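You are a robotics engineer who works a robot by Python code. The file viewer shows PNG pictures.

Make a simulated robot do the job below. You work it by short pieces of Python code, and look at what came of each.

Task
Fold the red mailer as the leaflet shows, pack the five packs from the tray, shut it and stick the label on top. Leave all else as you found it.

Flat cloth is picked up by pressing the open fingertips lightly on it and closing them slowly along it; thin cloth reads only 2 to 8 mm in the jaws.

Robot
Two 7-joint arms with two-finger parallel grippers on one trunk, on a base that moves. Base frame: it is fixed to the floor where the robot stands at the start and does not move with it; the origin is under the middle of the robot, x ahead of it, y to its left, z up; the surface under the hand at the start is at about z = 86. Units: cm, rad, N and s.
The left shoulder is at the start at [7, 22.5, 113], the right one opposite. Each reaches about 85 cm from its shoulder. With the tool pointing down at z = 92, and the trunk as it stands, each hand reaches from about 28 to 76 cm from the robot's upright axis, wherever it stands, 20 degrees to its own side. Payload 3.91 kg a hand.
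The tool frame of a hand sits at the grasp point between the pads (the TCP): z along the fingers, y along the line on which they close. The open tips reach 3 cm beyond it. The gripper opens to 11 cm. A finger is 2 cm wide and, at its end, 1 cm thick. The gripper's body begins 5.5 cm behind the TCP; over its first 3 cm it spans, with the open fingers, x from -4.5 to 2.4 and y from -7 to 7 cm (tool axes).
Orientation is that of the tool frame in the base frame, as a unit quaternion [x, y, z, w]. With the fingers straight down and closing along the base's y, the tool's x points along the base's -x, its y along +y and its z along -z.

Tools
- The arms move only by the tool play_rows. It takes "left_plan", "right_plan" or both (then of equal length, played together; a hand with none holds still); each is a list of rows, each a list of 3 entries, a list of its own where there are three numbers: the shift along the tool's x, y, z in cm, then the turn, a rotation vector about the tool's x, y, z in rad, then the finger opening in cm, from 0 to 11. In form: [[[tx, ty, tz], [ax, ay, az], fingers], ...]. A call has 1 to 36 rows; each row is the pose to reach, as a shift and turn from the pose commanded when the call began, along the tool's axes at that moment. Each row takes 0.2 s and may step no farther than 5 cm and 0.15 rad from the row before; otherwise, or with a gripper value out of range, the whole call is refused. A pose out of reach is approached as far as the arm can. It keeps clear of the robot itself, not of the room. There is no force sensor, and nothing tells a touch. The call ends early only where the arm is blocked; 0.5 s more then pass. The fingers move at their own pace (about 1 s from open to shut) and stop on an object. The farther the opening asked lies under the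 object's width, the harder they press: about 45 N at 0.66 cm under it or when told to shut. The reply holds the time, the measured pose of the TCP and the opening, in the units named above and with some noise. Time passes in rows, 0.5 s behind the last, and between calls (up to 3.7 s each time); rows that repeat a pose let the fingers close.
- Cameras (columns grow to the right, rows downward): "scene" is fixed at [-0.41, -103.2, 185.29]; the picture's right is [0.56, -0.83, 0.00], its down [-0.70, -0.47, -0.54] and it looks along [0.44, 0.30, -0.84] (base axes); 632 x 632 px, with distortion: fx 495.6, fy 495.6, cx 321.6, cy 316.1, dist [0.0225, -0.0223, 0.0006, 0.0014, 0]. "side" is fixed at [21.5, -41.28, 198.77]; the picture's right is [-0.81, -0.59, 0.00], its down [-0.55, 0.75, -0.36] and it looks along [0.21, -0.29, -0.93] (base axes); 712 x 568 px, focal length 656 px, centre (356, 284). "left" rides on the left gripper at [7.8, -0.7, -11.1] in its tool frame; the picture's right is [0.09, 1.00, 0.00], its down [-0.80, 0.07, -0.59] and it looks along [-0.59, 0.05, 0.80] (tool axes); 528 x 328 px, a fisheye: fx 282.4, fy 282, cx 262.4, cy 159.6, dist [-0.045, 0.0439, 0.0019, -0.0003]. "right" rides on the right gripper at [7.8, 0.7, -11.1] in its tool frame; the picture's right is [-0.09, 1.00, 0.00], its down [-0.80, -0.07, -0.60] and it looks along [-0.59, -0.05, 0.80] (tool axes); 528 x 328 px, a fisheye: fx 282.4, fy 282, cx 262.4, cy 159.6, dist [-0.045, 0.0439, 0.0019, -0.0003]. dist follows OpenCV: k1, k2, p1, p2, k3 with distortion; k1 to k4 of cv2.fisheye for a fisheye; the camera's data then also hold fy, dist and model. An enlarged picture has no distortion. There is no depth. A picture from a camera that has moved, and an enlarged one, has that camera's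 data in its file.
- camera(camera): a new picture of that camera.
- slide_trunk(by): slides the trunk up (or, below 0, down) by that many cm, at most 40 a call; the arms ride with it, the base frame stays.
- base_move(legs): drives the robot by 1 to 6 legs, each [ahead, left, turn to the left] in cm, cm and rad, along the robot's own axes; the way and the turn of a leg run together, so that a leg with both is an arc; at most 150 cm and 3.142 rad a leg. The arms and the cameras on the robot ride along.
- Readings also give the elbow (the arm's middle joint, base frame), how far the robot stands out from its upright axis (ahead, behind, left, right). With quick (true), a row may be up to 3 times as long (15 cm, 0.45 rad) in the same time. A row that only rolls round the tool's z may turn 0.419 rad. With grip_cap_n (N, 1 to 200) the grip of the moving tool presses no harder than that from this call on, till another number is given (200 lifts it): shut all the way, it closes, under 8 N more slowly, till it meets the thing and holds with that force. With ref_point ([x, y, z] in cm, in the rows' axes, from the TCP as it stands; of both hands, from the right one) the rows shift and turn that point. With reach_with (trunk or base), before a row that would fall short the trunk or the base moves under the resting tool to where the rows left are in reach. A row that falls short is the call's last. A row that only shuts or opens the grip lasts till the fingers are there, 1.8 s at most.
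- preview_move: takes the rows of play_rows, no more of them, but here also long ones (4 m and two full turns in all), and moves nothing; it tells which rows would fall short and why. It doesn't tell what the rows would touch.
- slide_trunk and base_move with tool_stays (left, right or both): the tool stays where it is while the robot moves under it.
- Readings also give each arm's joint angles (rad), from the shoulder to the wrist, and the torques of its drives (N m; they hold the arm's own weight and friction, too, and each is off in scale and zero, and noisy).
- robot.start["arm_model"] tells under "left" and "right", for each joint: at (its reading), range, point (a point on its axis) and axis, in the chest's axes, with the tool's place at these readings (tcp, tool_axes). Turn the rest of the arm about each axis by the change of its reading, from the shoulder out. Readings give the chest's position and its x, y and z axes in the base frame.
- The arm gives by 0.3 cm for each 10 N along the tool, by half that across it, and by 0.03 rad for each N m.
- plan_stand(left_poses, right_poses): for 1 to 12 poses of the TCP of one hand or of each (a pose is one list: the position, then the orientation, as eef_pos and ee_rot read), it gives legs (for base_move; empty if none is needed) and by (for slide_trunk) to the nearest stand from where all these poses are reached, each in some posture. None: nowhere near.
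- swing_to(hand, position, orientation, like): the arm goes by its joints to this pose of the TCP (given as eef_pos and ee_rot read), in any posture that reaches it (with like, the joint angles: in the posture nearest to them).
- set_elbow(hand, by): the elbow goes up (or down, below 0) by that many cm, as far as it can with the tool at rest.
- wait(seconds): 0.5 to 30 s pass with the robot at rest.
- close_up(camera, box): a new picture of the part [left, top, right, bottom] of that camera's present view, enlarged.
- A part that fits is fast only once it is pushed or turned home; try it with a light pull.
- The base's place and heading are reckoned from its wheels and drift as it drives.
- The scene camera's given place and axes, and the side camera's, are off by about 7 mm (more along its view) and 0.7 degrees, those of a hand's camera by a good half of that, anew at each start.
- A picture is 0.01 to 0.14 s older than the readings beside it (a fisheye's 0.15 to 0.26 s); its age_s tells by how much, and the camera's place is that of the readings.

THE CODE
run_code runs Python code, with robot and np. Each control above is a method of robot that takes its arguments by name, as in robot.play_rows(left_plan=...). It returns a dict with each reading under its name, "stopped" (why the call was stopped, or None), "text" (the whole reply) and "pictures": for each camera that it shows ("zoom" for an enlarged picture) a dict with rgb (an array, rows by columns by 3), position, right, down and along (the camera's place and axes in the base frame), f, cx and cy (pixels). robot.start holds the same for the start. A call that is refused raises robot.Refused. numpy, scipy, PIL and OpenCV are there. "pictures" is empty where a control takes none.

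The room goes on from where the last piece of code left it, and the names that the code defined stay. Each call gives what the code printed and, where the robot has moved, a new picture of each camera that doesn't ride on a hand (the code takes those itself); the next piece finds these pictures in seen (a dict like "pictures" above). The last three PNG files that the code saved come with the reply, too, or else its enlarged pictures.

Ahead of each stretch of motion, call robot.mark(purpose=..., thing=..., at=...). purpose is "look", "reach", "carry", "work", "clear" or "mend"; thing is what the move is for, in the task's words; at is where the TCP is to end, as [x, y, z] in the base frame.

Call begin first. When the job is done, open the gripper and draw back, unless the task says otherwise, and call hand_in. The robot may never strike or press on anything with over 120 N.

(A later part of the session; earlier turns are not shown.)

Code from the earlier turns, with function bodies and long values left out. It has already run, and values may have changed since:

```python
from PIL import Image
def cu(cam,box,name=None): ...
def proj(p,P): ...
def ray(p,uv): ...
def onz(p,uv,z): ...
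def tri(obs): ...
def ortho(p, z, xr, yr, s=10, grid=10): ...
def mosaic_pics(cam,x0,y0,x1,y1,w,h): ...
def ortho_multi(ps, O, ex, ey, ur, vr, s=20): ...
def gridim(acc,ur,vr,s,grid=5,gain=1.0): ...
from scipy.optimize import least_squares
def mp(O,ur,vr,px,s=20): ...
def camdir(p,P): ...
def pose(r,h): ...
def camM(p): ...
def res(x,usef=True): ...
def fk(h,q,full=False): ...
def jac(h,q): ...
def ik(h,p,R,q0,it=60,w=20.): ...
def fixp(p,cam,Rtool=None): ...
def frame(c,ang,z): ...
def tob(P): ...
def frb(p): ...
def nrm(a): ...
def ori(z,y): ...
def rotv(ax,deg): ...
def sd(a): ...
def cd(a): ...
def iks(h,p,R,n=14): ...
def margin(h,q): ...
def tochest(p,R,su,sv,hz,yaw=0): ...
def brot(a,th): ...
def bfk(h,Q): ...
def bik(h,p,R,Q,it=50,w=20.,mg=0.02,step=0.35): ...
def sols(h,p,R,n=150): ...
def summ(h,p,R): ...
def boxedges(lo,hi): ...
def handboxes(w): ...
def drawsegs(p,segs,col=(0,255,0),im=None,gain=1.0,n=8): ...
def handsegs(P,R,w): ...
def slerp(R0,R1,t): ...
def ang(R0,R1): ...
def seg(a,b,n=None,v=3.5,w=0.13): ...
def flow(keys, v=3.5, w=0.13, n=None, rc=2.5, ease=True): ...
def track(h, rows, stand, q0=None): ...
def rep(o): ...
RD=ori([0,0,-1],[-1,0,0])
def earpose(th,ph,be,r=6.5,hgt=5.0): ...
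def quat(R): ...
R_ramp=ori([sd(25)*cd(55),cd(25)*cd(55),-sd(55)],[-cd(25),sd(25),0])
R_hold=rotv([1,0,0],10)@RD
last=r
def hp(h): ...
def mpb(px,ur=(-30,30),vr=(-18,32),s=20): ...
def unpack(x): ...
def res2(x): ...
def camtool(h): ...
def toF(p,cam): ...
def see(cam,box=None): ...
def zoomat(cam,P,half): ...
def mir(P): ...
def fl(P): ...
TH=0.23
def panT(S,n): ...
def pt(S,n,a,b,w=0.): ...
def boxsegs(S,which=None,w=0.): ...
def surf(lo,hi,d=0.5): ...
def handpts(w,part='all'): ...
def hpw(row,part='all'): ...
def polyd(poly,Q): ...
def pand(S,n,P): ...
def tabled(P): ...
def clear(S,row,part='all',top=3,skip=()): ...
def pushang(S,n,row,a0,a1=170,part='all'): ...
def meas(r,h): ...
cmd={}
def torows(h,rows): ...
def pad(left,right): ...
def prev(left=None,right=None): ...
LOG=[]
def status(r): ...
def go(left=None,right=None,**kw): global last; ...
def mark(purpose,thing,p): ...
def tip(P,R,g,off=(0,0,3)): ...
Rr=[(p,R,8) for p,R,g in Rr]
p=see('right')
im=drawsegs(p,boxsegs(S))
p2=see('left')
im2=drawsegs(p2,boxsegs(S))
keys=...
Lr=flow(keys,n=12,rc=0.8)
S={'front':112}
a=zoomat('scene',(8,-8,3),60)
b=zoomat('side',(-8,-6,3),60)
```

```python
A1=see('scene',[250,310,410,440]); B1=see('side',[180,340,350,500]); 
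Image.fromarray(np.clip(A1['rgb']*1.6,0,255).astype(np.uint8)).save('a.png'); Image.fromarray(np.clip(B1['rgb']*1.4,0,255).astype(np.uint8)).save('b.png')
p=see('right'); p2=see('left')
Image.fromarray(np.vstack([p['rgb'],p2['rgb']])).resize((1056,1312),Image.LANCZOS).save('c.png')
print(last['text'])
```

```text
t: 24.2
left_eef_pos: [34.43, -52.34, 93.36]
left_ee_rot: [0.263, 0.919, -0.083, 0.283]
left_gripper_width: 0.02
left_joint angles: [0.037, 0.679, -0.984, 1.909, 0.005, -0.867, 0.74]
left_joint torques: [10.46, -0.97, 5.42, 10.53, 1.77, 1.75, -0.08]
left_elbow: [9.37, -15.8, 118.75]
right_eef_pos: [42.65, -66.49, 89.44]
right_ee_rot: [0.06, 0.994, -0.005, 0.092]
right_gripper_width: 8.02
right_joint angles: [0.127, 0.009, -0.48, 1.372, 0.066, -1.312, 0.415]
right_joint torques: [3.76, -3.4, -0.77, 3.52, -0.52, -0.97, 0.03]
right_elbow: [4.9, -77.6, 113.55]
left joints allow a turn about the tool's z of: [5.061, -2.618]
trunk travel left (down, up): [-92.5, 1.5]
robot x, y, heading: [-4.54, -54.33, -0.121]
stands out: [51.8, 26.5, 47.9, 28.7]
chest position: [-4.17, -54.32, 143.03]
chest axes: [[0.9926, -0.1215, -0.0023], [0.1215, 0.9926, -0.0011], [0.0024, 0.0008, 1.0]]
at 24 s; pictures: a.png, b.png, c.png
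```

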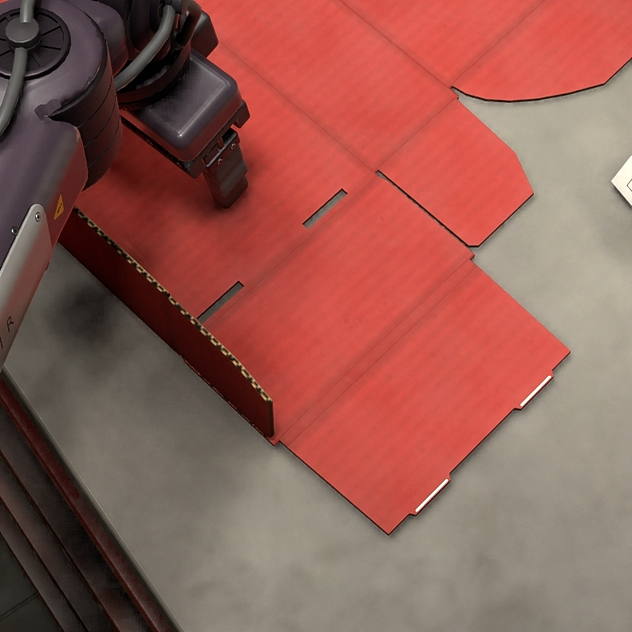

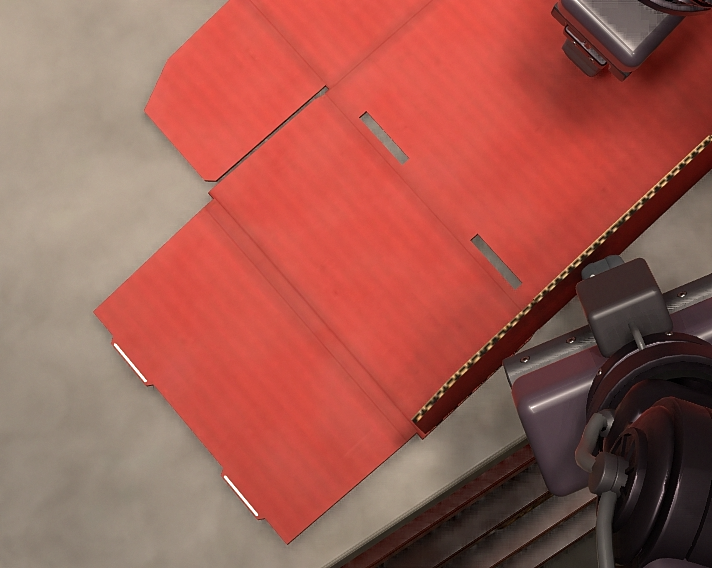

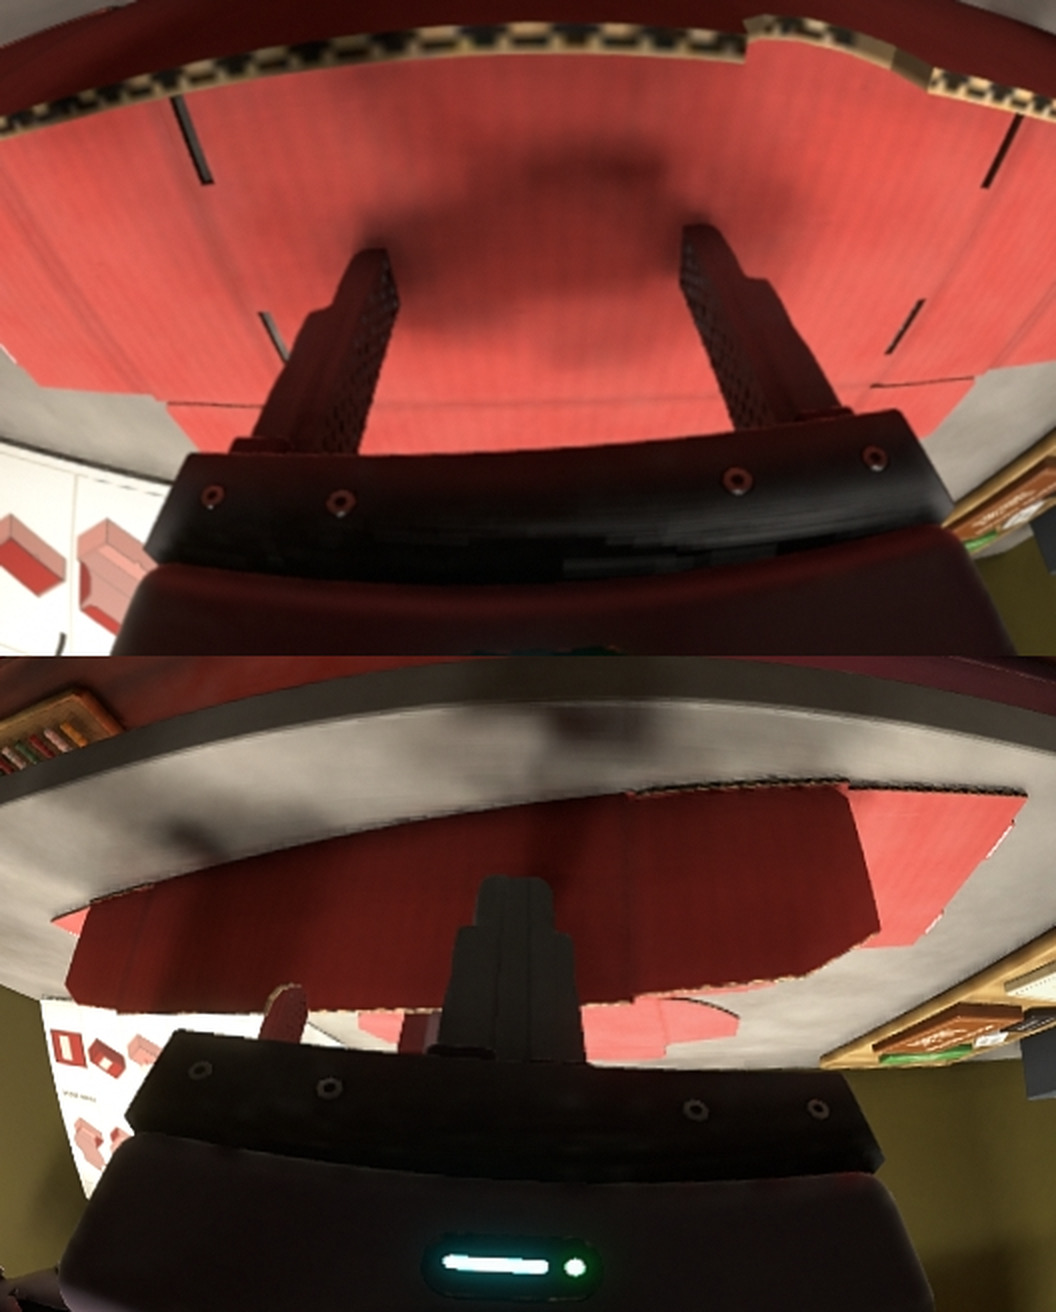

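```python
def fit(S,free,obs,prior=None):
    def f(x):
        T_=dict(S); T_.update(zip(free,x)); r=[]
        for p,n,a,px in obs:
            P=pt(T_,n,*a); d=P-p['position']; r+=list(np.cross(d,ray(p,px)))
        return np.array(r)
    s=least_squares(f,[S.get(k,0) for k in free]); T_=dict(S); T_.update({k:round(float(v),2) for k,v in zip(free,s.x)})
    print('res',np.round(np.linalg.norm(s.fun.reshape(-1,3),axis=1),2)); return T_
Lp=see('left')
obs=[(A1,'base',(11.65,4.17),(325,207)),(A1,'iR',(27.35,7.3),(570,352)),(A1,'iR',(27.35,-7.3),(389,533)),(A1,'eBR',(19.44,13.37),(533,193)),
(B1,'base',(-11.65,4.17),(384,137)),(B1,'base',(-11.65,-4.17),(496,261)),(B1,'iL',(-27.35,7.3),(94,312)),(B1,'iL',(-27.35,-7.3),(289,543)),(B1,'eBL',(-19.44,13.37),(145,110)),
(A1,'eFR',(19.44,-13.37,-0.1),(272,400)),(B1,'eFL',(-19.44,-13.37,-0.1),(415,421)),(Lp,'eFL',(-19.44,-13.37,-0.23),(880/2,(928-656)/2)),(Lp,'front',(-12.03,-15.15,-0.23),(634/2,(998-656)/2)),(Lp,'eFR',(19.44,-13.37,-0.23),(66/2,(984-656)/2))]
S=fit({'front':88},['u','v','yaw','front'],obs); print(S)
print(fit(S,['u','v','yaw','front','eFL','eFR'],obs))
print(clear(S,meas(last,'left')))
a=zoomat('side',(-8,-6,3),55); drawsegs(a,boxsegs(S),gain=1.5).save('b.png')
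a=see('left',[300,40,440,127]); Image.fromarray(np.clip(a['rgb']*1.6,0,255).astype(np.uint8)).save('a.png')
```

```text
res [0.09 0.08 0.1  0.06 0.04 0.03 0.03 0.07 0.06 0.16 0.09 0.08 0.04 0.11]
{'front': 90.12, 'u': 0.27, 'v': 1.45, 'yaw': -3.91}
res [0.09 0.08 0.1  0.06 0.04 0.03 0.04 0.07 0.06 0.16 0.07 0.09 0.04 0.12]
{'front': 91.11, 'u': 0.27, 'v': 1.45, 'yaw': -3.92, 'eFL': -1.0, 'eFR': -0.62}
[('front', 0.0), ('eFL', 1.77), ('table', 4.27)]
at 24 s; pictures: b.png, a.png
```

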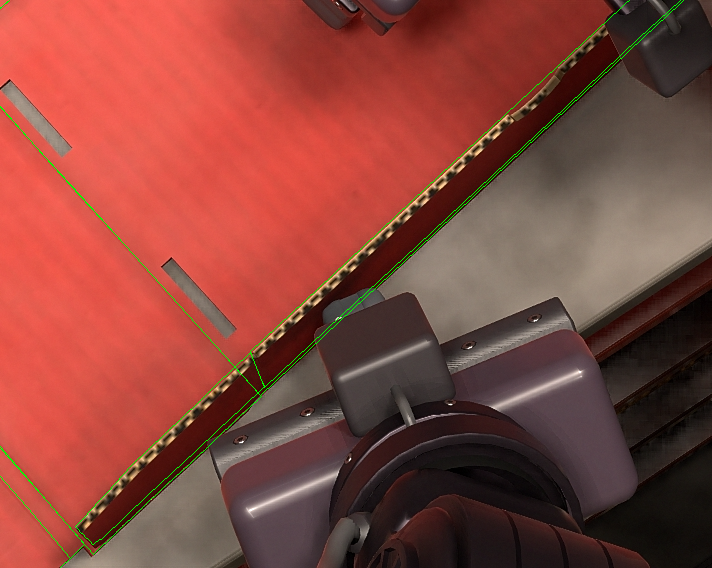

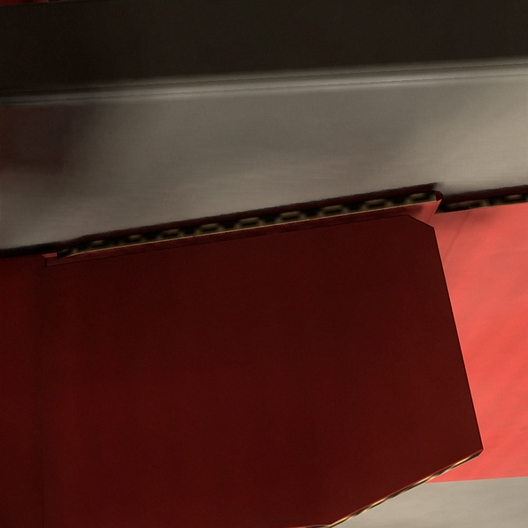

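```python
Lr=flow([cmd['left'],tip((-10,-9.3,6.8),R_ramp,0),tip((-12.5,-9,11),slerp(R_ramp,RD,0.35),0)],n=5,rc=1.5)
mark('clear','red mailer, front wall',Lr[-1][0])
r=go(Lr)
A1=zoomat('scene',(14,-6,3),55); B1=zoomat('side',(-14,-4,3),55)
drawsegs(A1,boxsegs(S),gain=1.5).save('a.png'); drawsegs(B1,boxsegs(S),gain=1.5).save('b.png')
```

```text
t 25.8 stopped None
  left at [-13.07 -10.1   13.46] err [-0.16 -0.01 -0.3 ] rot [-0.1 -0.3 -0.3] g 0.02 q [-0.16, 0.47, -0.44, 2.1, -0.8, -1.23, 1.14] tq [6.0, 0.1, 2.3, 7.8, 0.6, 0.1, -0.1]
  right at [2.94 1.19 3.15] err [-0.06  0.19  0.45] rot [0.5 0.  0.3] g 8.02 q [0.13, 0.01, -0.48, 1.37, 0.06, -1.32, 0.42] tq [5.0, -2.8, 0.5, 4.7, -0.2, -0.4, 0.0]
at 26 s; pictures: scene, side, a.png, b.png
```

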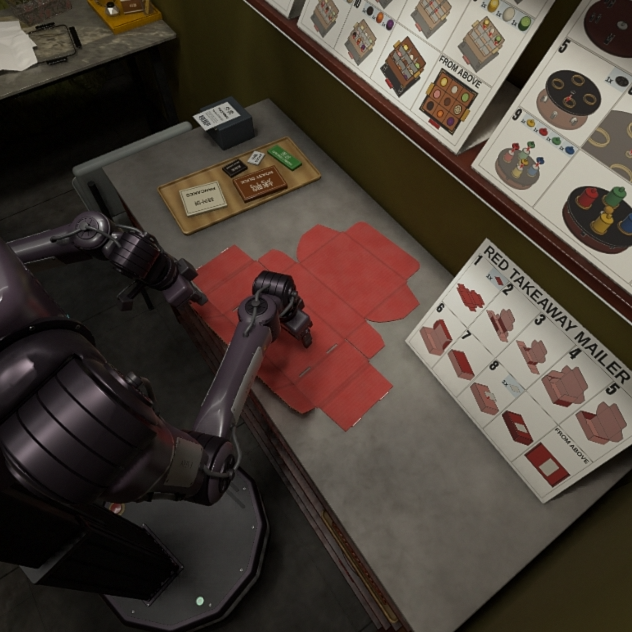

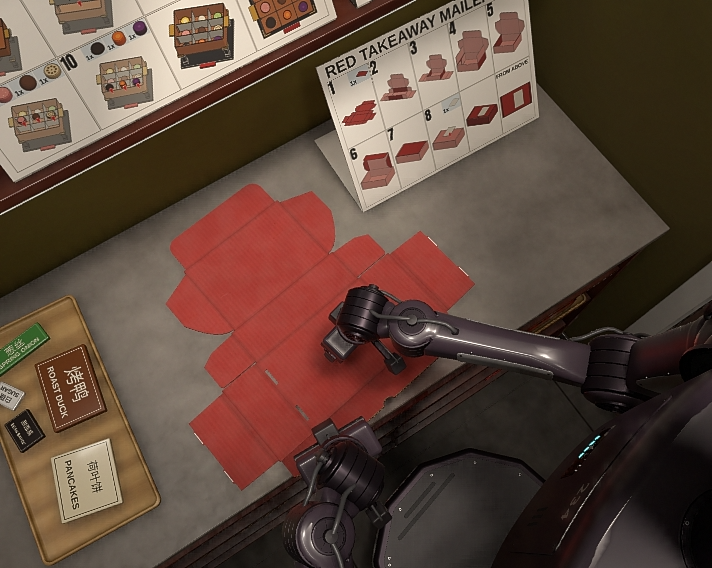

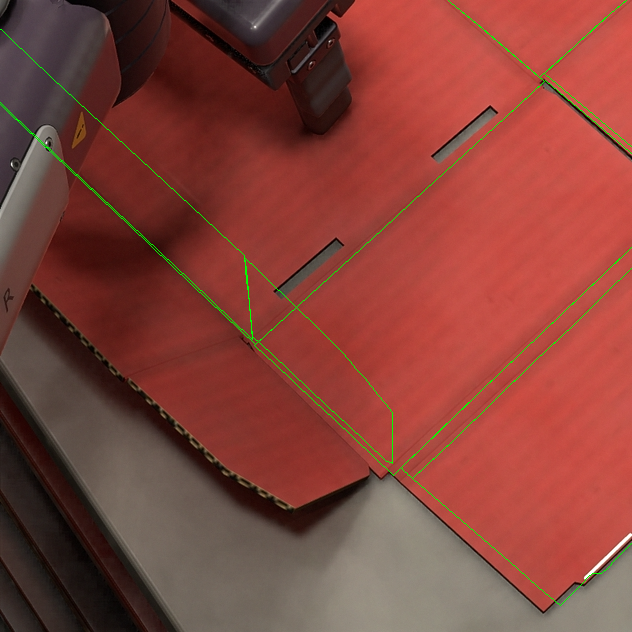

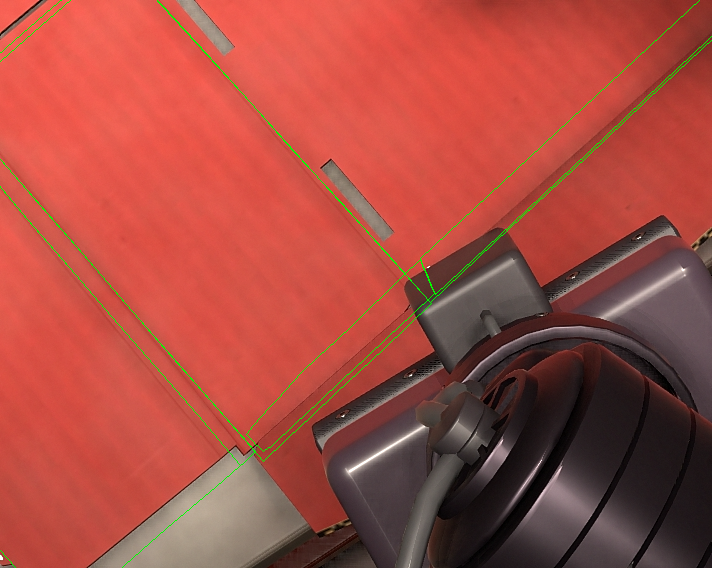

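```python
obs=[(A1,'base',(11.65,4.17),(465,134)),(A1,'base',(11.65,-4.17),(309,267)),(A1,'iR',(27.35,-7.3),(545,611)),(A1,'eFR',(19.44,-13.37),(293,508)),(A1,'eFR',(16.98,-14.63),(236,473)),(A1,'front',(12.03,-15.15),(126,376)),
(B1,'base',(-11.65,-4.17),(357,199)),(B1,'wL',(-19.64,-8),(244,454)),(B1,'eFL',(-19.44,-13.37),(316,533))]
S=fit(S,['u','v','yaw','front'],obs); print(S)
def force(h,q,tq):
    T,A,pts,axs=bfk(h,np.array([q],float)); tipp=T[0]+3*A[0][:,2]
    J=np.cross(axs[0],tipp-pts[0])/100; F=np.linalg.lstsq(J,np.array(tq),rcond=None)[0]; return np.round([-F[1],F[0],F[2]],1),np.round(J@F-tq,1)
print('left push (u,v,w) N',force('left',[0.037,0.679,-0.984,1.909,0.005,-0.867,0.74],np.array([10.46,-0.97,5.42,10.53,1.77,1.75,-0.08])-[5.2,1.2,2.4,7.8,0.6,0.3,0]))
print('holder',force('right',[0.127,0.009,-0.48,1.372,0.066,-1.312,0.415],np.array([3.76,-3.4,-0.77,3.52,-0.52,-0.97,0.03])-[8.5,-3.3,0.8,7.7,0.1,0.3,0]))
p=see('right'); p2=see('left')
Image.fromarray(np.vstack([np.array(drawsegs(p,boxsegs(S))),np.array(drawsegs(p2,boxsegs(S)))])).resize((1056,1312),Image.LANCZOS).save('c.png')
a=zoomat('left',pt(S,'front',-12,-8),35); Image.fromarray(np.clip(a['rgb']*1.3,0,255).astype(np.uint8)).save('a.png')
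```

```text
res [0.01 0.03 0.02 0.13 0.29 0.06 0.02 0.06 0.04]
{'front': 41.85, 'u': 0.21, 'v': 1.59, 'yaw': -5.27}
left push (u,v,w) N (array([3.2, 7. , 4.2]), array([-0.3, -0.2,  0.3, -0. ,  0.1, -0.1,  0.1]))
holder (array([-2.2, -2.7, -8.8]), array([-0.4,  0.1,  0.1,  0.4,  0.1,  0.6, -0. ]))
at 26 s; pictures: c.png, a.png
```

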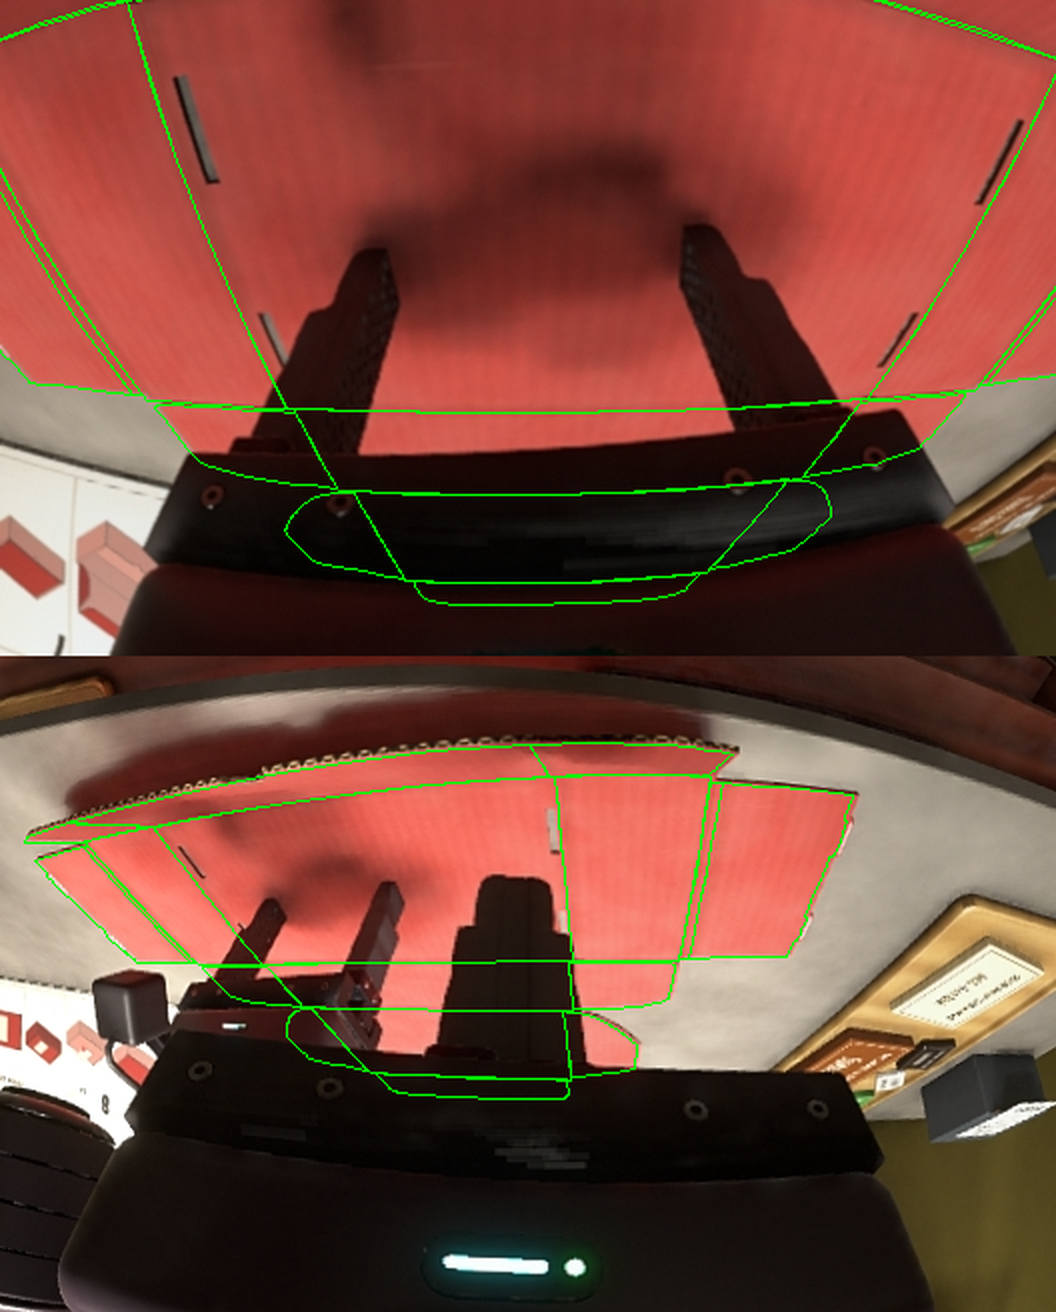

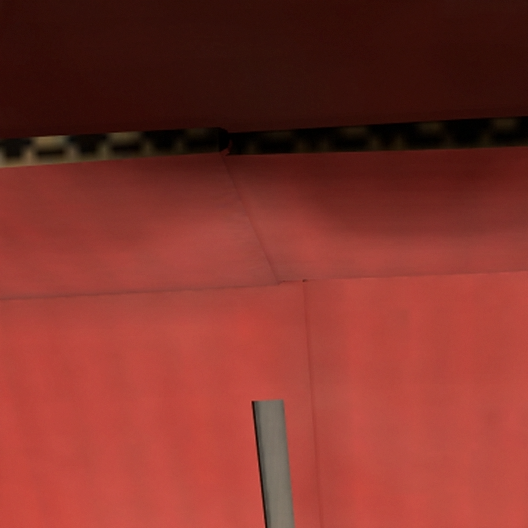

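```python
def tipc(g,which=(1,-1)):
    return np.array([[x,s*(g/2+y),3.] for x in (-1,1) for s in which for y in (0,0.9)])
def touch(S,n,a,b,R,g=0,face=-1,gap=0.,which=(1,-1)):
    # fingertips on the panel's outer (face=-1) or inner (+1) side, centred at (a,b)
    Rp,t=panT(S,n); nn=Rp[:,2]*face; P=pt(S,n,a,b,-TH if face<0 else 0)
    c=tipc(g,which)@R.T; m=c.mean(0); dmin=((c-m)@nn).min()
    return (P-m+nn*(gap-dmin),R,g)
def W_(S,**k): T_=dict(S); T_.update(k); return T_
from scipy.spatial import cKDTree
def hh(a,b): return round(float(cKDTree(hpw(a)).query(hpw(b))[0].min()),1)
def bR(S): return rotv([0,0,1],S.get('yaw',0))
R_p=bR(S)@ori([sd(35)*cd(55),cd(35)*cd(55),-sd(55)],[-cd(35),sd(35),0])
hold=meas(last,'right')
for th in (42,60,75,90,105,120,135,140,150):
    S_=W_(S,front=th); row=touch(S_,'front',-6.5,-7.95-5.5,R_p); print(th,np.round(row[0],1),pushang(S,'front',row,30),clear(S_,row),hh(row,hold),clear(S_,hold,top=2))
```

```text
42 [ -8.6 -12.    5. ] 51.0 [('front', 0.0), ('table', 2.25), ('eFL', 2.89)] 7.4 [('base', 0.02), ('table', 0.25)]
60 [ -8.5 -11.    6.4] 61.0 [('front', 0.0), ('eFL', 3.25), ('table', 3.6)] 7.0 [('base', 0.02), ('table', 0.25)]
75 [-8.4 -9.8  7.3] 76.0 [('front', 0.0), ('eFL', 3.53), ('table', 4.5)] 6.0 [('base', 0.02), ('table', 0.25)]
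90 [-8.2 -8.4  7.9] 91.0 [('front', 0.0), ('eFL', 3.72), ('base', 5.03)] 5.0 [('base', 0.02), ('table', 0.25)]
105 [-8.1 -6.7  8. ] 106.0 [('front', 0.0), ('eFL', 3.8), ('base', 4.93)] 4.1 [('base', 0.02), ('table', 0.25)]
120 [-7.9 -5.1  7.6] 120.0 [('front', 0.0), ('eFL', 3.78), ('base', 4.53)] 3.2 [('base', 0.02), ('table', 0.25)]
135 [-7.8 -3.6  6.6] 135.0 [('front', 0.0), ('base', 3.61), ('eFL', 3.65)] 2.5 [('base', 0.02), ('table', 0.25)]
140 [-7.7 -3.1  6.3] 141.0 [('front', 0.0), ('base', 3.22), ('table', 3.45)] 2.1 [('base', 0.02), ('front', 0.24)]
150 [-7.7 -2.6  5.6] 150.0 [('front', 0.0), ('base', 2.55), ('table', 2.78)] 1.6 [('front', 0.0), ('base', 0.02)]
at 26 s; pictures: none, as the robot has not moved
```

```python
R_hold=bR(S)@rotv([1,0,0],10)@RD; Ph=pt(S,'base',1.8,2.5)
Rr=flow([cmd['right'],(cmd['right'][0]+[0,0.2,1.3],cmd['right'][1],8),(Ph+[0,0,4.0],R_hold,8),(Ph+[0,0,3.3],R_hold,8)],n=4,rc=0.5)
Rr+=seg(Rr[-1],(Ph+[0,0,2.0],R_hold,8),3)
t42=touch(W_(S,front=40),'front',-6.5,-7.95-5.8,R_p)
L1=flow([cmd['left'],(t42[0]+[-1.6,-3.0,4.5],R_p,0),(t42[0]+[-0.6,-1.8,-0.3],R_p,0)],n=7,rc=1.5)
print([clear(S,r_,top=1) for r_ in L1])
L2=[touch(W_(S,front=th),'front',-6.5,-7.95-5.6,R_p) for th in (48,60,72,84,95,106)]
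print([hh(r_,Rr[-1]) for r_ in L2], hh(touch(W_(S,front=142),'front',-6.5,-7.95-5.6,R_p),Rr[-1]), clear(W_(S,front=145),(Ph+[0,0,3.15],R_hold,8)))
mark('work','red mailer, front wall',L2[-1][0])
r=go(L1+L2,Rr)
print('push',force('left',r['left_joint angles'],np.array(r['left_joint torques'])-[6,0.5,2.4,7.8,0.6,0.3,0]))
A1=zoomat('scene',(14,-4,3),55); B1=zoomat('side',(-14,-2,3),55); S_=W_(S,front=106)
drawsegs(A1,boxsegs(S_),gain=1.5).save('a.png'); drawsegs(B1,boxsegs(S_),gain=1.5).save('b.png')
```

```text
[[('front', 5.12)], [('front', 4.32)], [('front', 3.73)], [('front', 3.47)], [('front', 2.9)], [('front', 1.01)], [('front', 1.25)]]
[6.9, 6.3, 5.7, 5.2, 5.0, 4.1] 2.1 [('base', 0.02), ('table', 0.25), ('front', 3.09)]
t 28.9 stopped None
  left at [-8.15 -6.83  7.8 ] err [-0.09 -0.26 -0.24] rot [-0.5 -0.1 -0.2] g 0.02 q [0.09, 0.64, -0.86, 1.85, -0.37, -0.75, 0.72] tq [11.1, 0.2, 6.6, 9.6, 2.2, 1.0, -0.0]
  right at [1.92 3.97 3.16] err [-0.32  0.06  1.16] rot [ 0.  -0.  -0.3] g 8.02 q [0.24, -0.05, -0.47, 1.21, 0.11, -1.3, 0.47] tq [3.8, -2.2, -0.2, 0.0, -0.3, 0.6, -0.0]
push (array([-0.8,  6.2,  5.4]), array([-0.1, -0.1, -0. ,  0. ,  0.3, -0.3,  0.1]))
at 29 s; pictures: scene, side, a.png, b.png
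```

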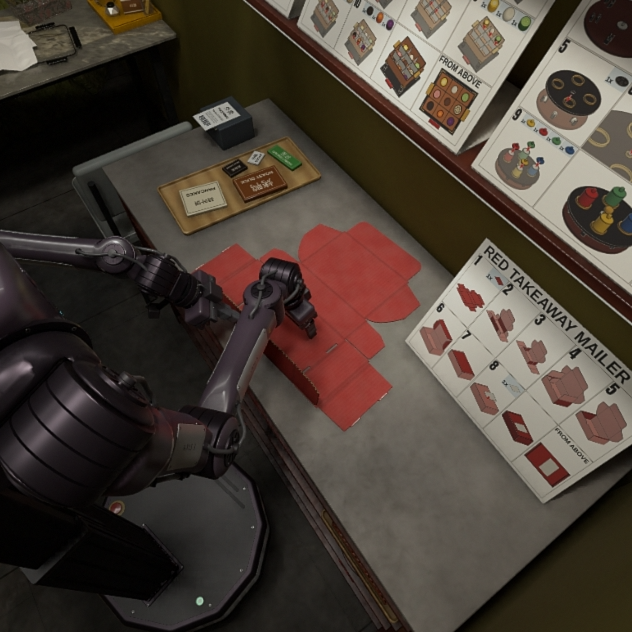

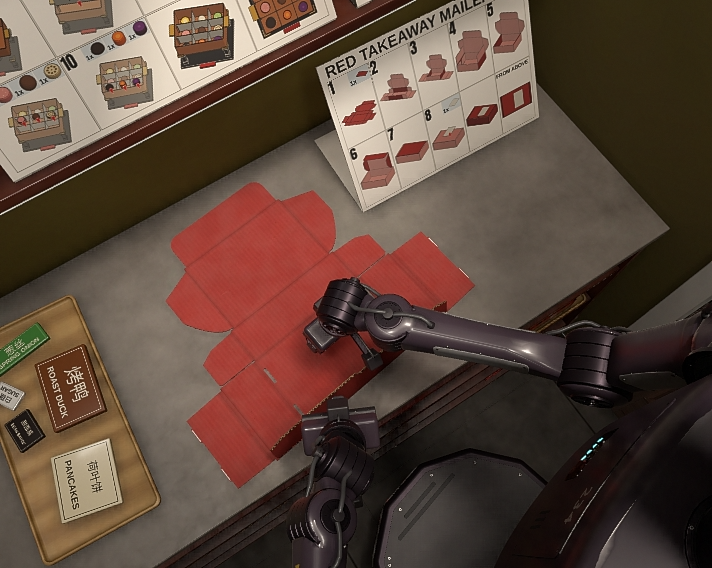

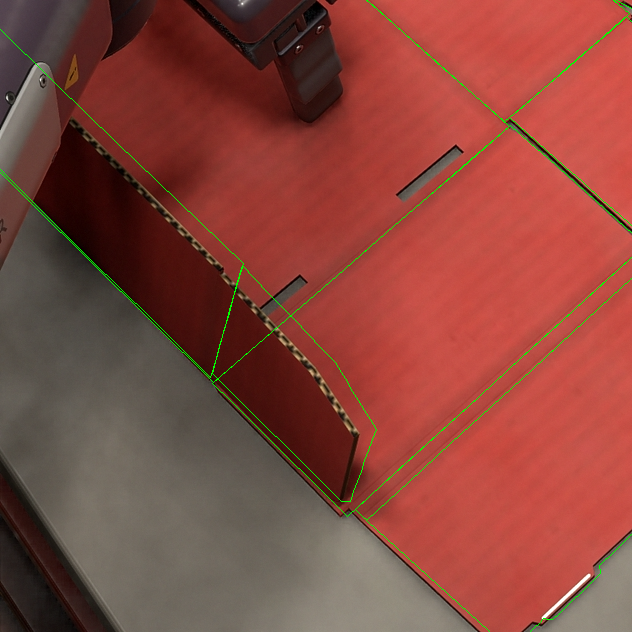

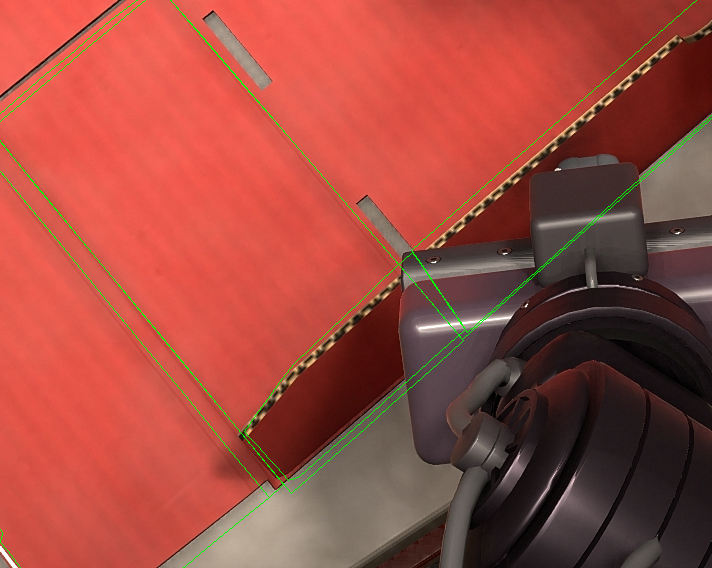

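```python
obs=[(A1,'base',(11.65,4.17),(430,173)),(A1,'wR',(19.64,-8),(343,515)),(A1,'eFR',(19.44,-13.37,-0.1),(356,434)),(A1,'eFR',(16.98,-14.63,-0.1),(312,372)),
(B1,'base',(-11.65,4.17),(237,50)),(B1,'wL',(-19.64,-8),(275,489)),(B1,'eFL',(-19.44,-13.37,-0.1),(241,437)),(B1,'eFL',(-16.98,-14.63,-0.1),(293,375))]
S=fit(S_,['u','v','yaw','front'],obs); print(S)
L2=[touch(W_(S,front=th),'front',-6.3,-7.95-5.5,R_p) for th in (113,123,132,139,144)]
print(np.round([r_[0] for r_ in L2],1),[hh(r_,meas(last,'right')) for r_ in L2])
mark('work','red mailer, front wall',L2[-1][0])
r=go(L2)
print('push',force('left',r['left_joint angles'],np.array(r['left_joint torques'])-[6,0.5,2.4,7.8,0.6,0.3,0]))
A1=zoomat('scene',(14,-4,3),55); B1=zoomat('side',(-14,-2,3),55); S_=W_(S,front=140)
drawsegs(A1,boxsegs(S_),gain=1.5).save('a.png'); drawsegs(B1,boxsegs(S_),gain=1.5).save('b.png')
m=meas(r,'left'); p=zoomat('side',m[0]+[-3,-4,6],65); drawsegs(p,handsegs(*m),gain=1.6).save('c.png')
```

```text
res [0.02 0.11 0.08 0.07 0.01 0.07 0.05 0.02]
{'front': 100.05, 'u': 0.1, 'v': 1.81, 'yaw': -6.17}
[[-8.  -5.5  7.8]
 [-7.9 -4.4  7.4]
 [-7.8 -3.5  6.9]
 [-7.7 -2.9  6.3]
 [-7.7 -2.6  6. ]] [3.3, 2.4, 1.9, 1.7, 1.7]
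t 30.2 stopped None
  left at [-7.67 -2.91  6.  ] err [ 0.01 -0.32  0.02] rot [-0.6 -0.2 -0.2] g 0.02 q [0.18, 0.55, -0.85, 1.68, -0.41, -0.69, 0.7] tq [13.0, 0.2, 7.0, 6.9, 2.7, 0.8, -0.1]
  right at [2.08 4.21 3.1 ] err [-0.15  0.3   1.1 ] rot [ 0.5 -0.  -0.5] g 8.03 q [0.24, -0.05, -0.48, 1.21, 0.12, -1.29, 0.47] tq [2.0, -1.8, -0.6, 0.6, -0.6, -0.4, -0.1]
push (array([ 3.1, 15.2, -4.2]), array([-0.6, -0.2,  0.4,  0.1,  0.7, -0.1,  0.1]))
at 31 s; pictures: scene, side, a.png, b.png, c.png
```

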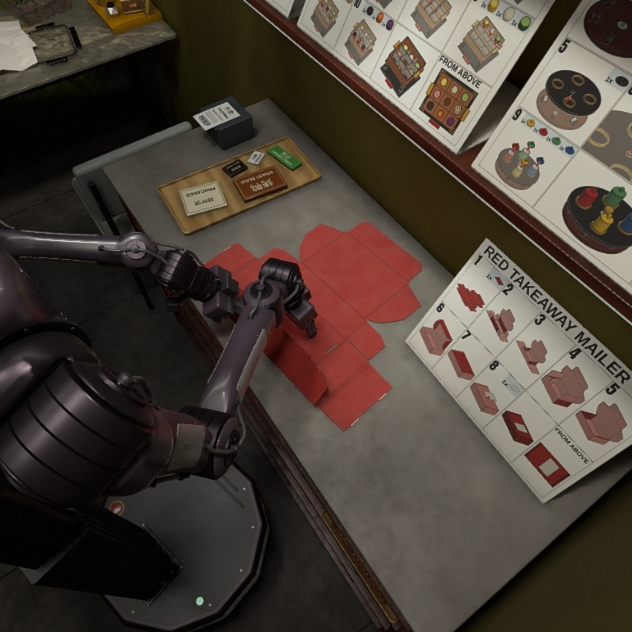

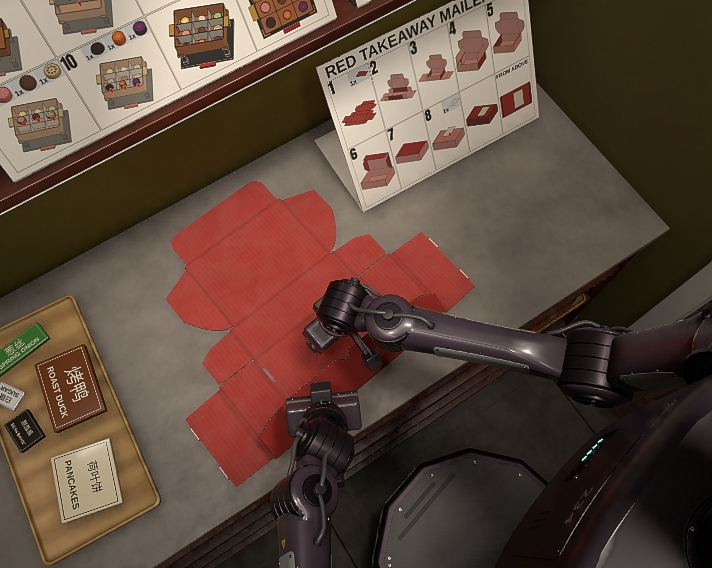

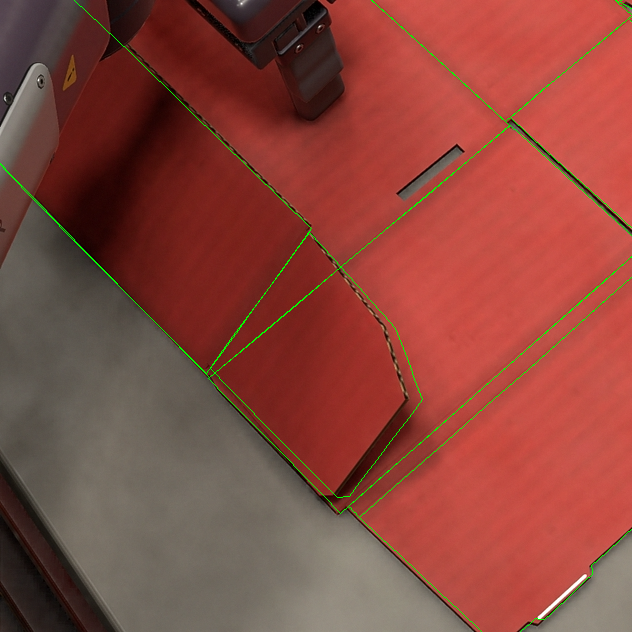

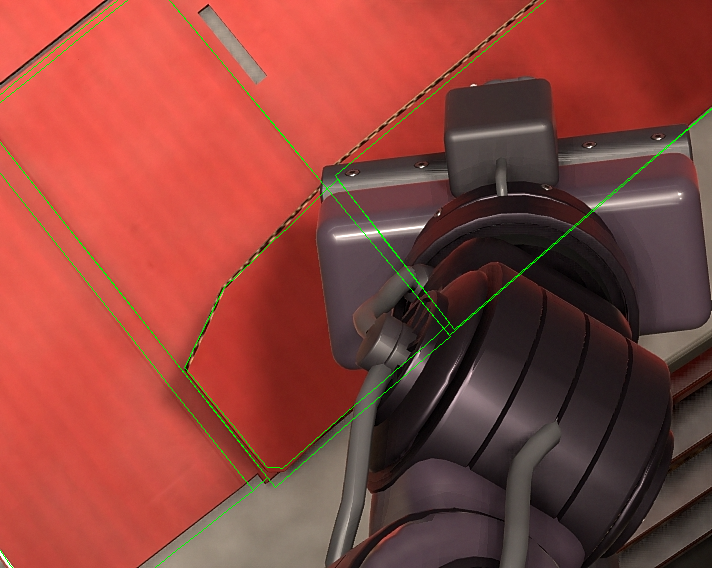

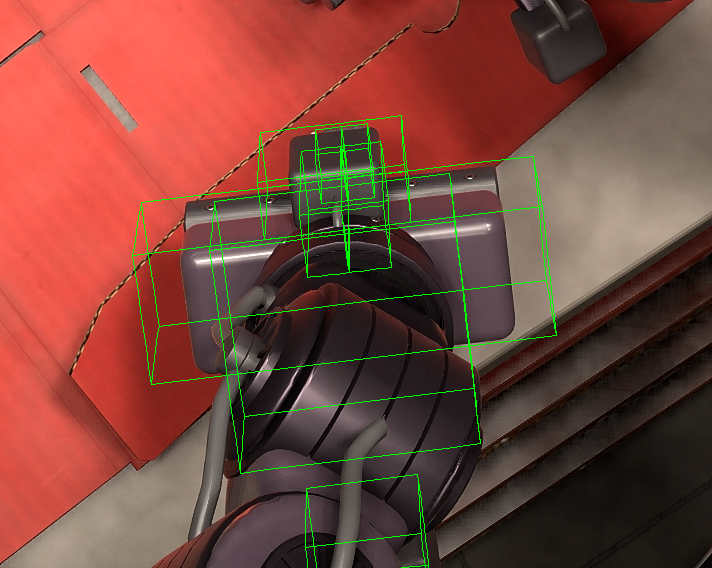

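```python
obs=[(A1,'base',(11.65,4.17),(431,172)),(A1,'wR',(19.64,-8),(339,513)),(A1,'front',(12.03,-15.15,-0.1),(311,229)),(A1,'eFR',(19.44,-13.37,-0.1),(407,399)),(A1,'eFR',(16.98,-14.63,-0.1),(385,329)),
(B1,'base',(-11.65,4.17),(232,44)),(B1,'wL',(-19.64,-8),(269,484)),(B1,'eFL',(-19.44,-13.37,-0.1),(187,369)),(B1,'eFL',(-16.98,-14.63,-0.1),(223,289)),(B1,'front',(-12.03,-15.15,-0.1),(322,185))]
S=fit(S_,['u','v','yaw','front','eFL','eFR'],obs); print(S)
S.pop('eFL');S.pop('eFR')
L2=[touch(W_(S,front=th),'front',-6.3,-7.95-5.5,R_p) for th in (128,110,92,76)]
L2+=flow([L2[-1],(L2[-1][0]+[-1.5,-0.5,3],R_p,0),(L2[-1][0]+[-4,2,6.5],slerp(R_p,RD,0.3),0)],n=3,rc=1)
mark('clear','red mailer, front wall',L2[-1][0])
r=go(L2)
A1=zoomat('scene',(14,-4,3),55); B1=zoomat('side',(-14,-2,3),55); S_=W_(S,front=90)
drawsegs(A1,boxsegs(S_),gain=1.5).save('a.png'); drawsegs(B1,boxsegs(S_),gain=1.5).save('b.png')
```

```text
res [0.07 0.07 0.08 0.03 0.06 0.09 0.03 0.1  0.06 0.44]
{'front': 140.29, 'u': 0.04, 'v': 1.92, 'yaw': -6.54, 'eFL': -4.75, 'eFR': -6.89}
Traceback (most recent call last):
  File "code33", line 9, in <module>
    r=go(L2)
  File "code22", line 101, in go
    r=robot.play_rows(**{h+'_plan':torows(h,p) for h,p in P.items()},**kw); last=r
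Refused: row 6 steps farther than a row can; nothing moved
at 31 s; pictures: scene, side
```

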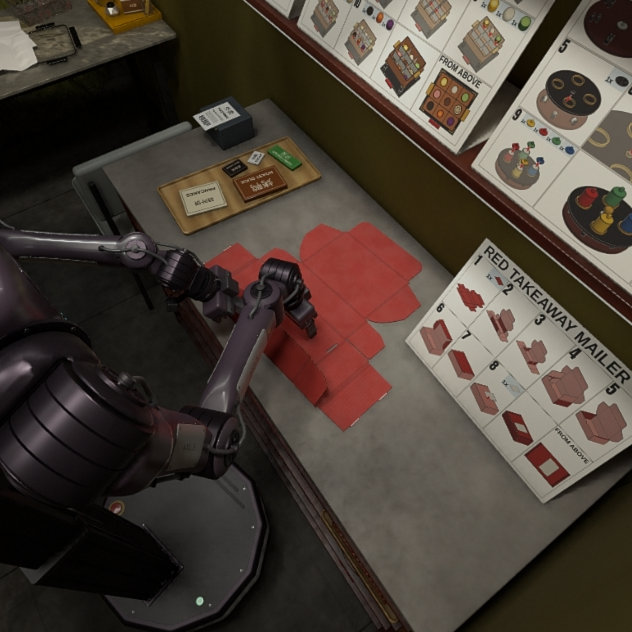

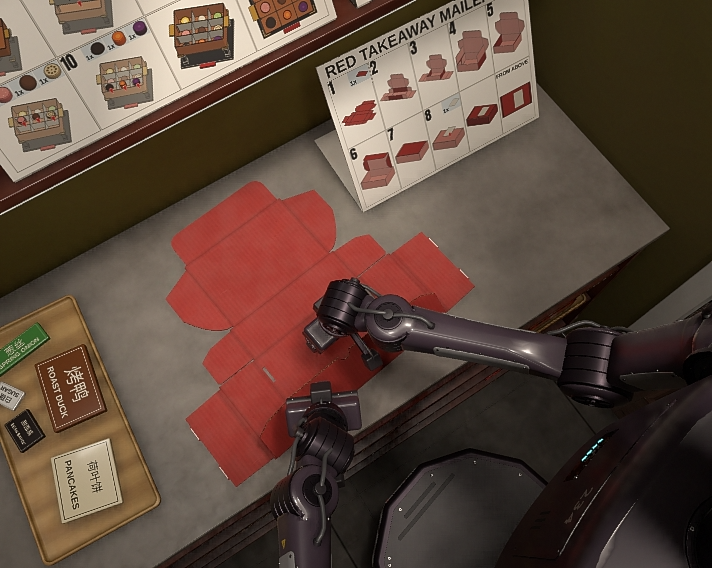

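```python
def split(P):
    hs=list(P); out={h:[] for h in hs}; pv={h:cmd[h] for h in hs}
    for i in range(len(P[hs[0]])):
        n=max(int(max(1,np.ceil(np.linalg.norm(np.array(P[h][i][0],float)-pv[h][0])/4.9),np.ceil(ang(pv[h][1],P[h][i][1])/0.147))) for h in hs)
        for h in hs:
            s_=seg(pv[h],P[h][i],n); out[h]+=s_; pv[h]=P[h][i]
    return out
def prev(left=None,right=None):
    left,right=pad(left,right); P=split({h:p for h,p in (('left',left),('right',right)) if p})
    try: print(len(list(P.values())[0]),'rows:',robot.preview_move(**{h+'_plan':torows(h,p) for h,p in P.items()})['text'])
    except robot.Refused as e_: print('refused',e_)
def go(left=None,right=None,**kw):
    global last
    left,right=pad(left,right); P=split({h:p for h,p in (('left',left),('right',right)) if p})
    r=robot.play_rows(**{h+'_plan':torows(h,p) for h,p in P.items()},**kw); last=r
    for h,p in P.items(): cmd[h]=(np.array(p[-1][0],float),p[-1][1],p[-1][2])
    print('t',r['t'],'stopped',r['stopped']); status(r); LOG.append((r['t'],dict(cmd),{h:meas(r,h) for h in cmd}))
    if r['stopped'] or 'short' in r['text']: print(r['text']); raise RuntimeError('stopped')
    return r
L2=[touch(W_(S,front=th),'front',-6.3,-7.95-5.5,R_p) for th in (128,110,92,74)]
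mark('clear','red mailer, front wall',L2[-1][0])
r=go(L2)
A1=zoomat('scene',(14,-4,3),55); B1=zoomat('side',(-14,-2,3),55); S_=W_(S,front=90)
drawsegs(A1,boxsegs(S_),gain=1.5).save('a.png'); drawsegs(B1,boxsegs(S_),gain=1.5).save('b.png')
```

```text
t 32.3 stopped None
  left at [-8.4  -9.58  7.17] err [ 0.16 -0.15 -0.08] rot [-0.1 -0.2 -0.1] g 0.02 q [0.02, 0.69, -0.9, 1.9, -0.26, -0.74, 0.66] tq [7.0, 1.2, 3.9, 7.8, 1.0, 0.4, -0.0]
  right at [2.09 4.22 3.1 ] err [-0.15  0.31  1.1 ] rot [ 0.3 -0.  -0.5] g 8.03 q [0.24, -0.05, -0.48, 1.22, 0.12, -1.3, 0.47] tq [2.5, -1.7, -0.1, 0.1, -0.5, -0.1, -0.1]
at 32 s; pictures: scene, side, a.png, b.png
```

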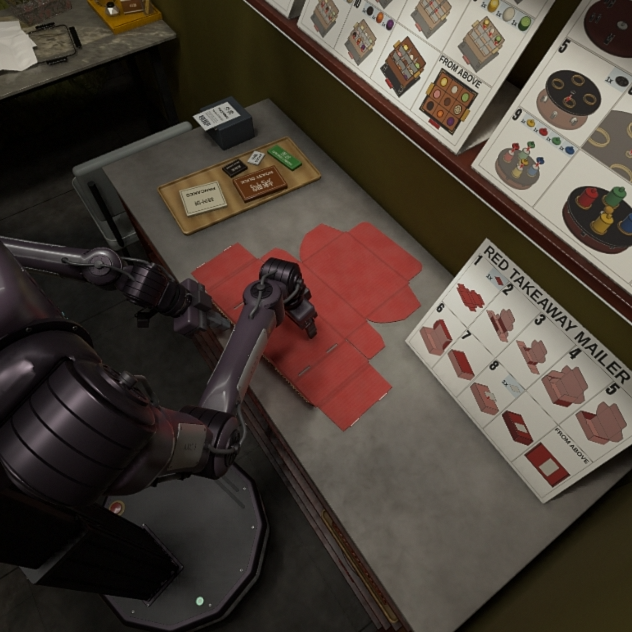

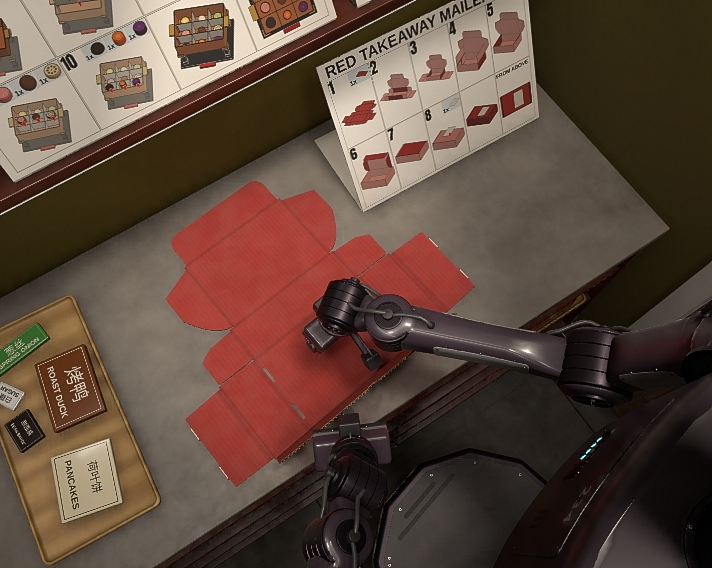

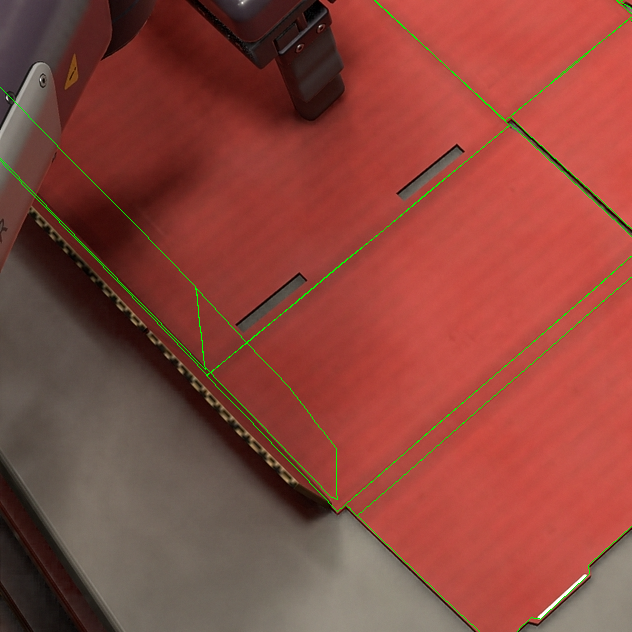

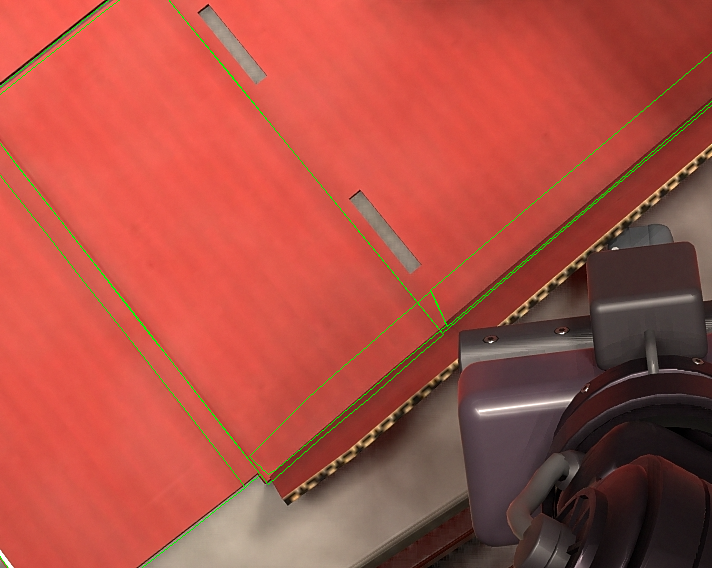

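```python
obs=[(A1,'eFR',(19.44,-13.37,-0.1),(295,483)),(B1,'eFL',(-19.44,-13.37,-0.1),(286,501))]
S=fit(S_,['front'],obs); print(S,pushang(S,'front',meas(last,'left'),30))
L2=[touch(W_(S,front=th),'front',-6.3,-7.95-5.7,R_p) for th in (64,54)]
L2[-1]=(L2[-1][0]+[0,-0.4,0],R_p,0)
mark('clear','red mailer, front wall',L2[-1][0])
r=go(L2); print(pushang(S,'front',meas(last,'left'),30))
A1=zoomat('scene',(14,-4,3),55); B1=zoomat('side',(-14,-2,3),55)
drawsegs(A1,boxsegs(S),gain=1.5).save('a.png'); drawsegs(B1,boxsegs(S),gain=1.5).save('b.png')
```

```text
res [0.12 0.06]
{'front': 71.74, 'u': 0.04, 'v': 1.92, 'yaw': -6.54} 73.0
t 33.2 stopped None
  left at [ -8.66 -11.7    6.12] err [ 0.09 -0.26 -0.01] rot [ 0.  -0.3 -0. ] g 0.02 q [-0.02, 0.71, -0.94, 1.91, -0.16, -0.72, 0.61] tq [4.9, 2.3, 3.4, 8.0, 0.9, 0.5, -0.1]
  right at [2.09 4.22 3.1 ] err [-0.15  0.31  1.1 ] rot [ 0.4 -0.  -0.5] g 8.03 q [0.24, -0.05, -0.48, 1.22, 0.12, -1.29, 0.47] tq [2.2, -2.1, 0.1, 0.4, -0.6, -0.2, -0.1]
51.0
at 33 s; pictures: scene, side, a.png, b.png
```

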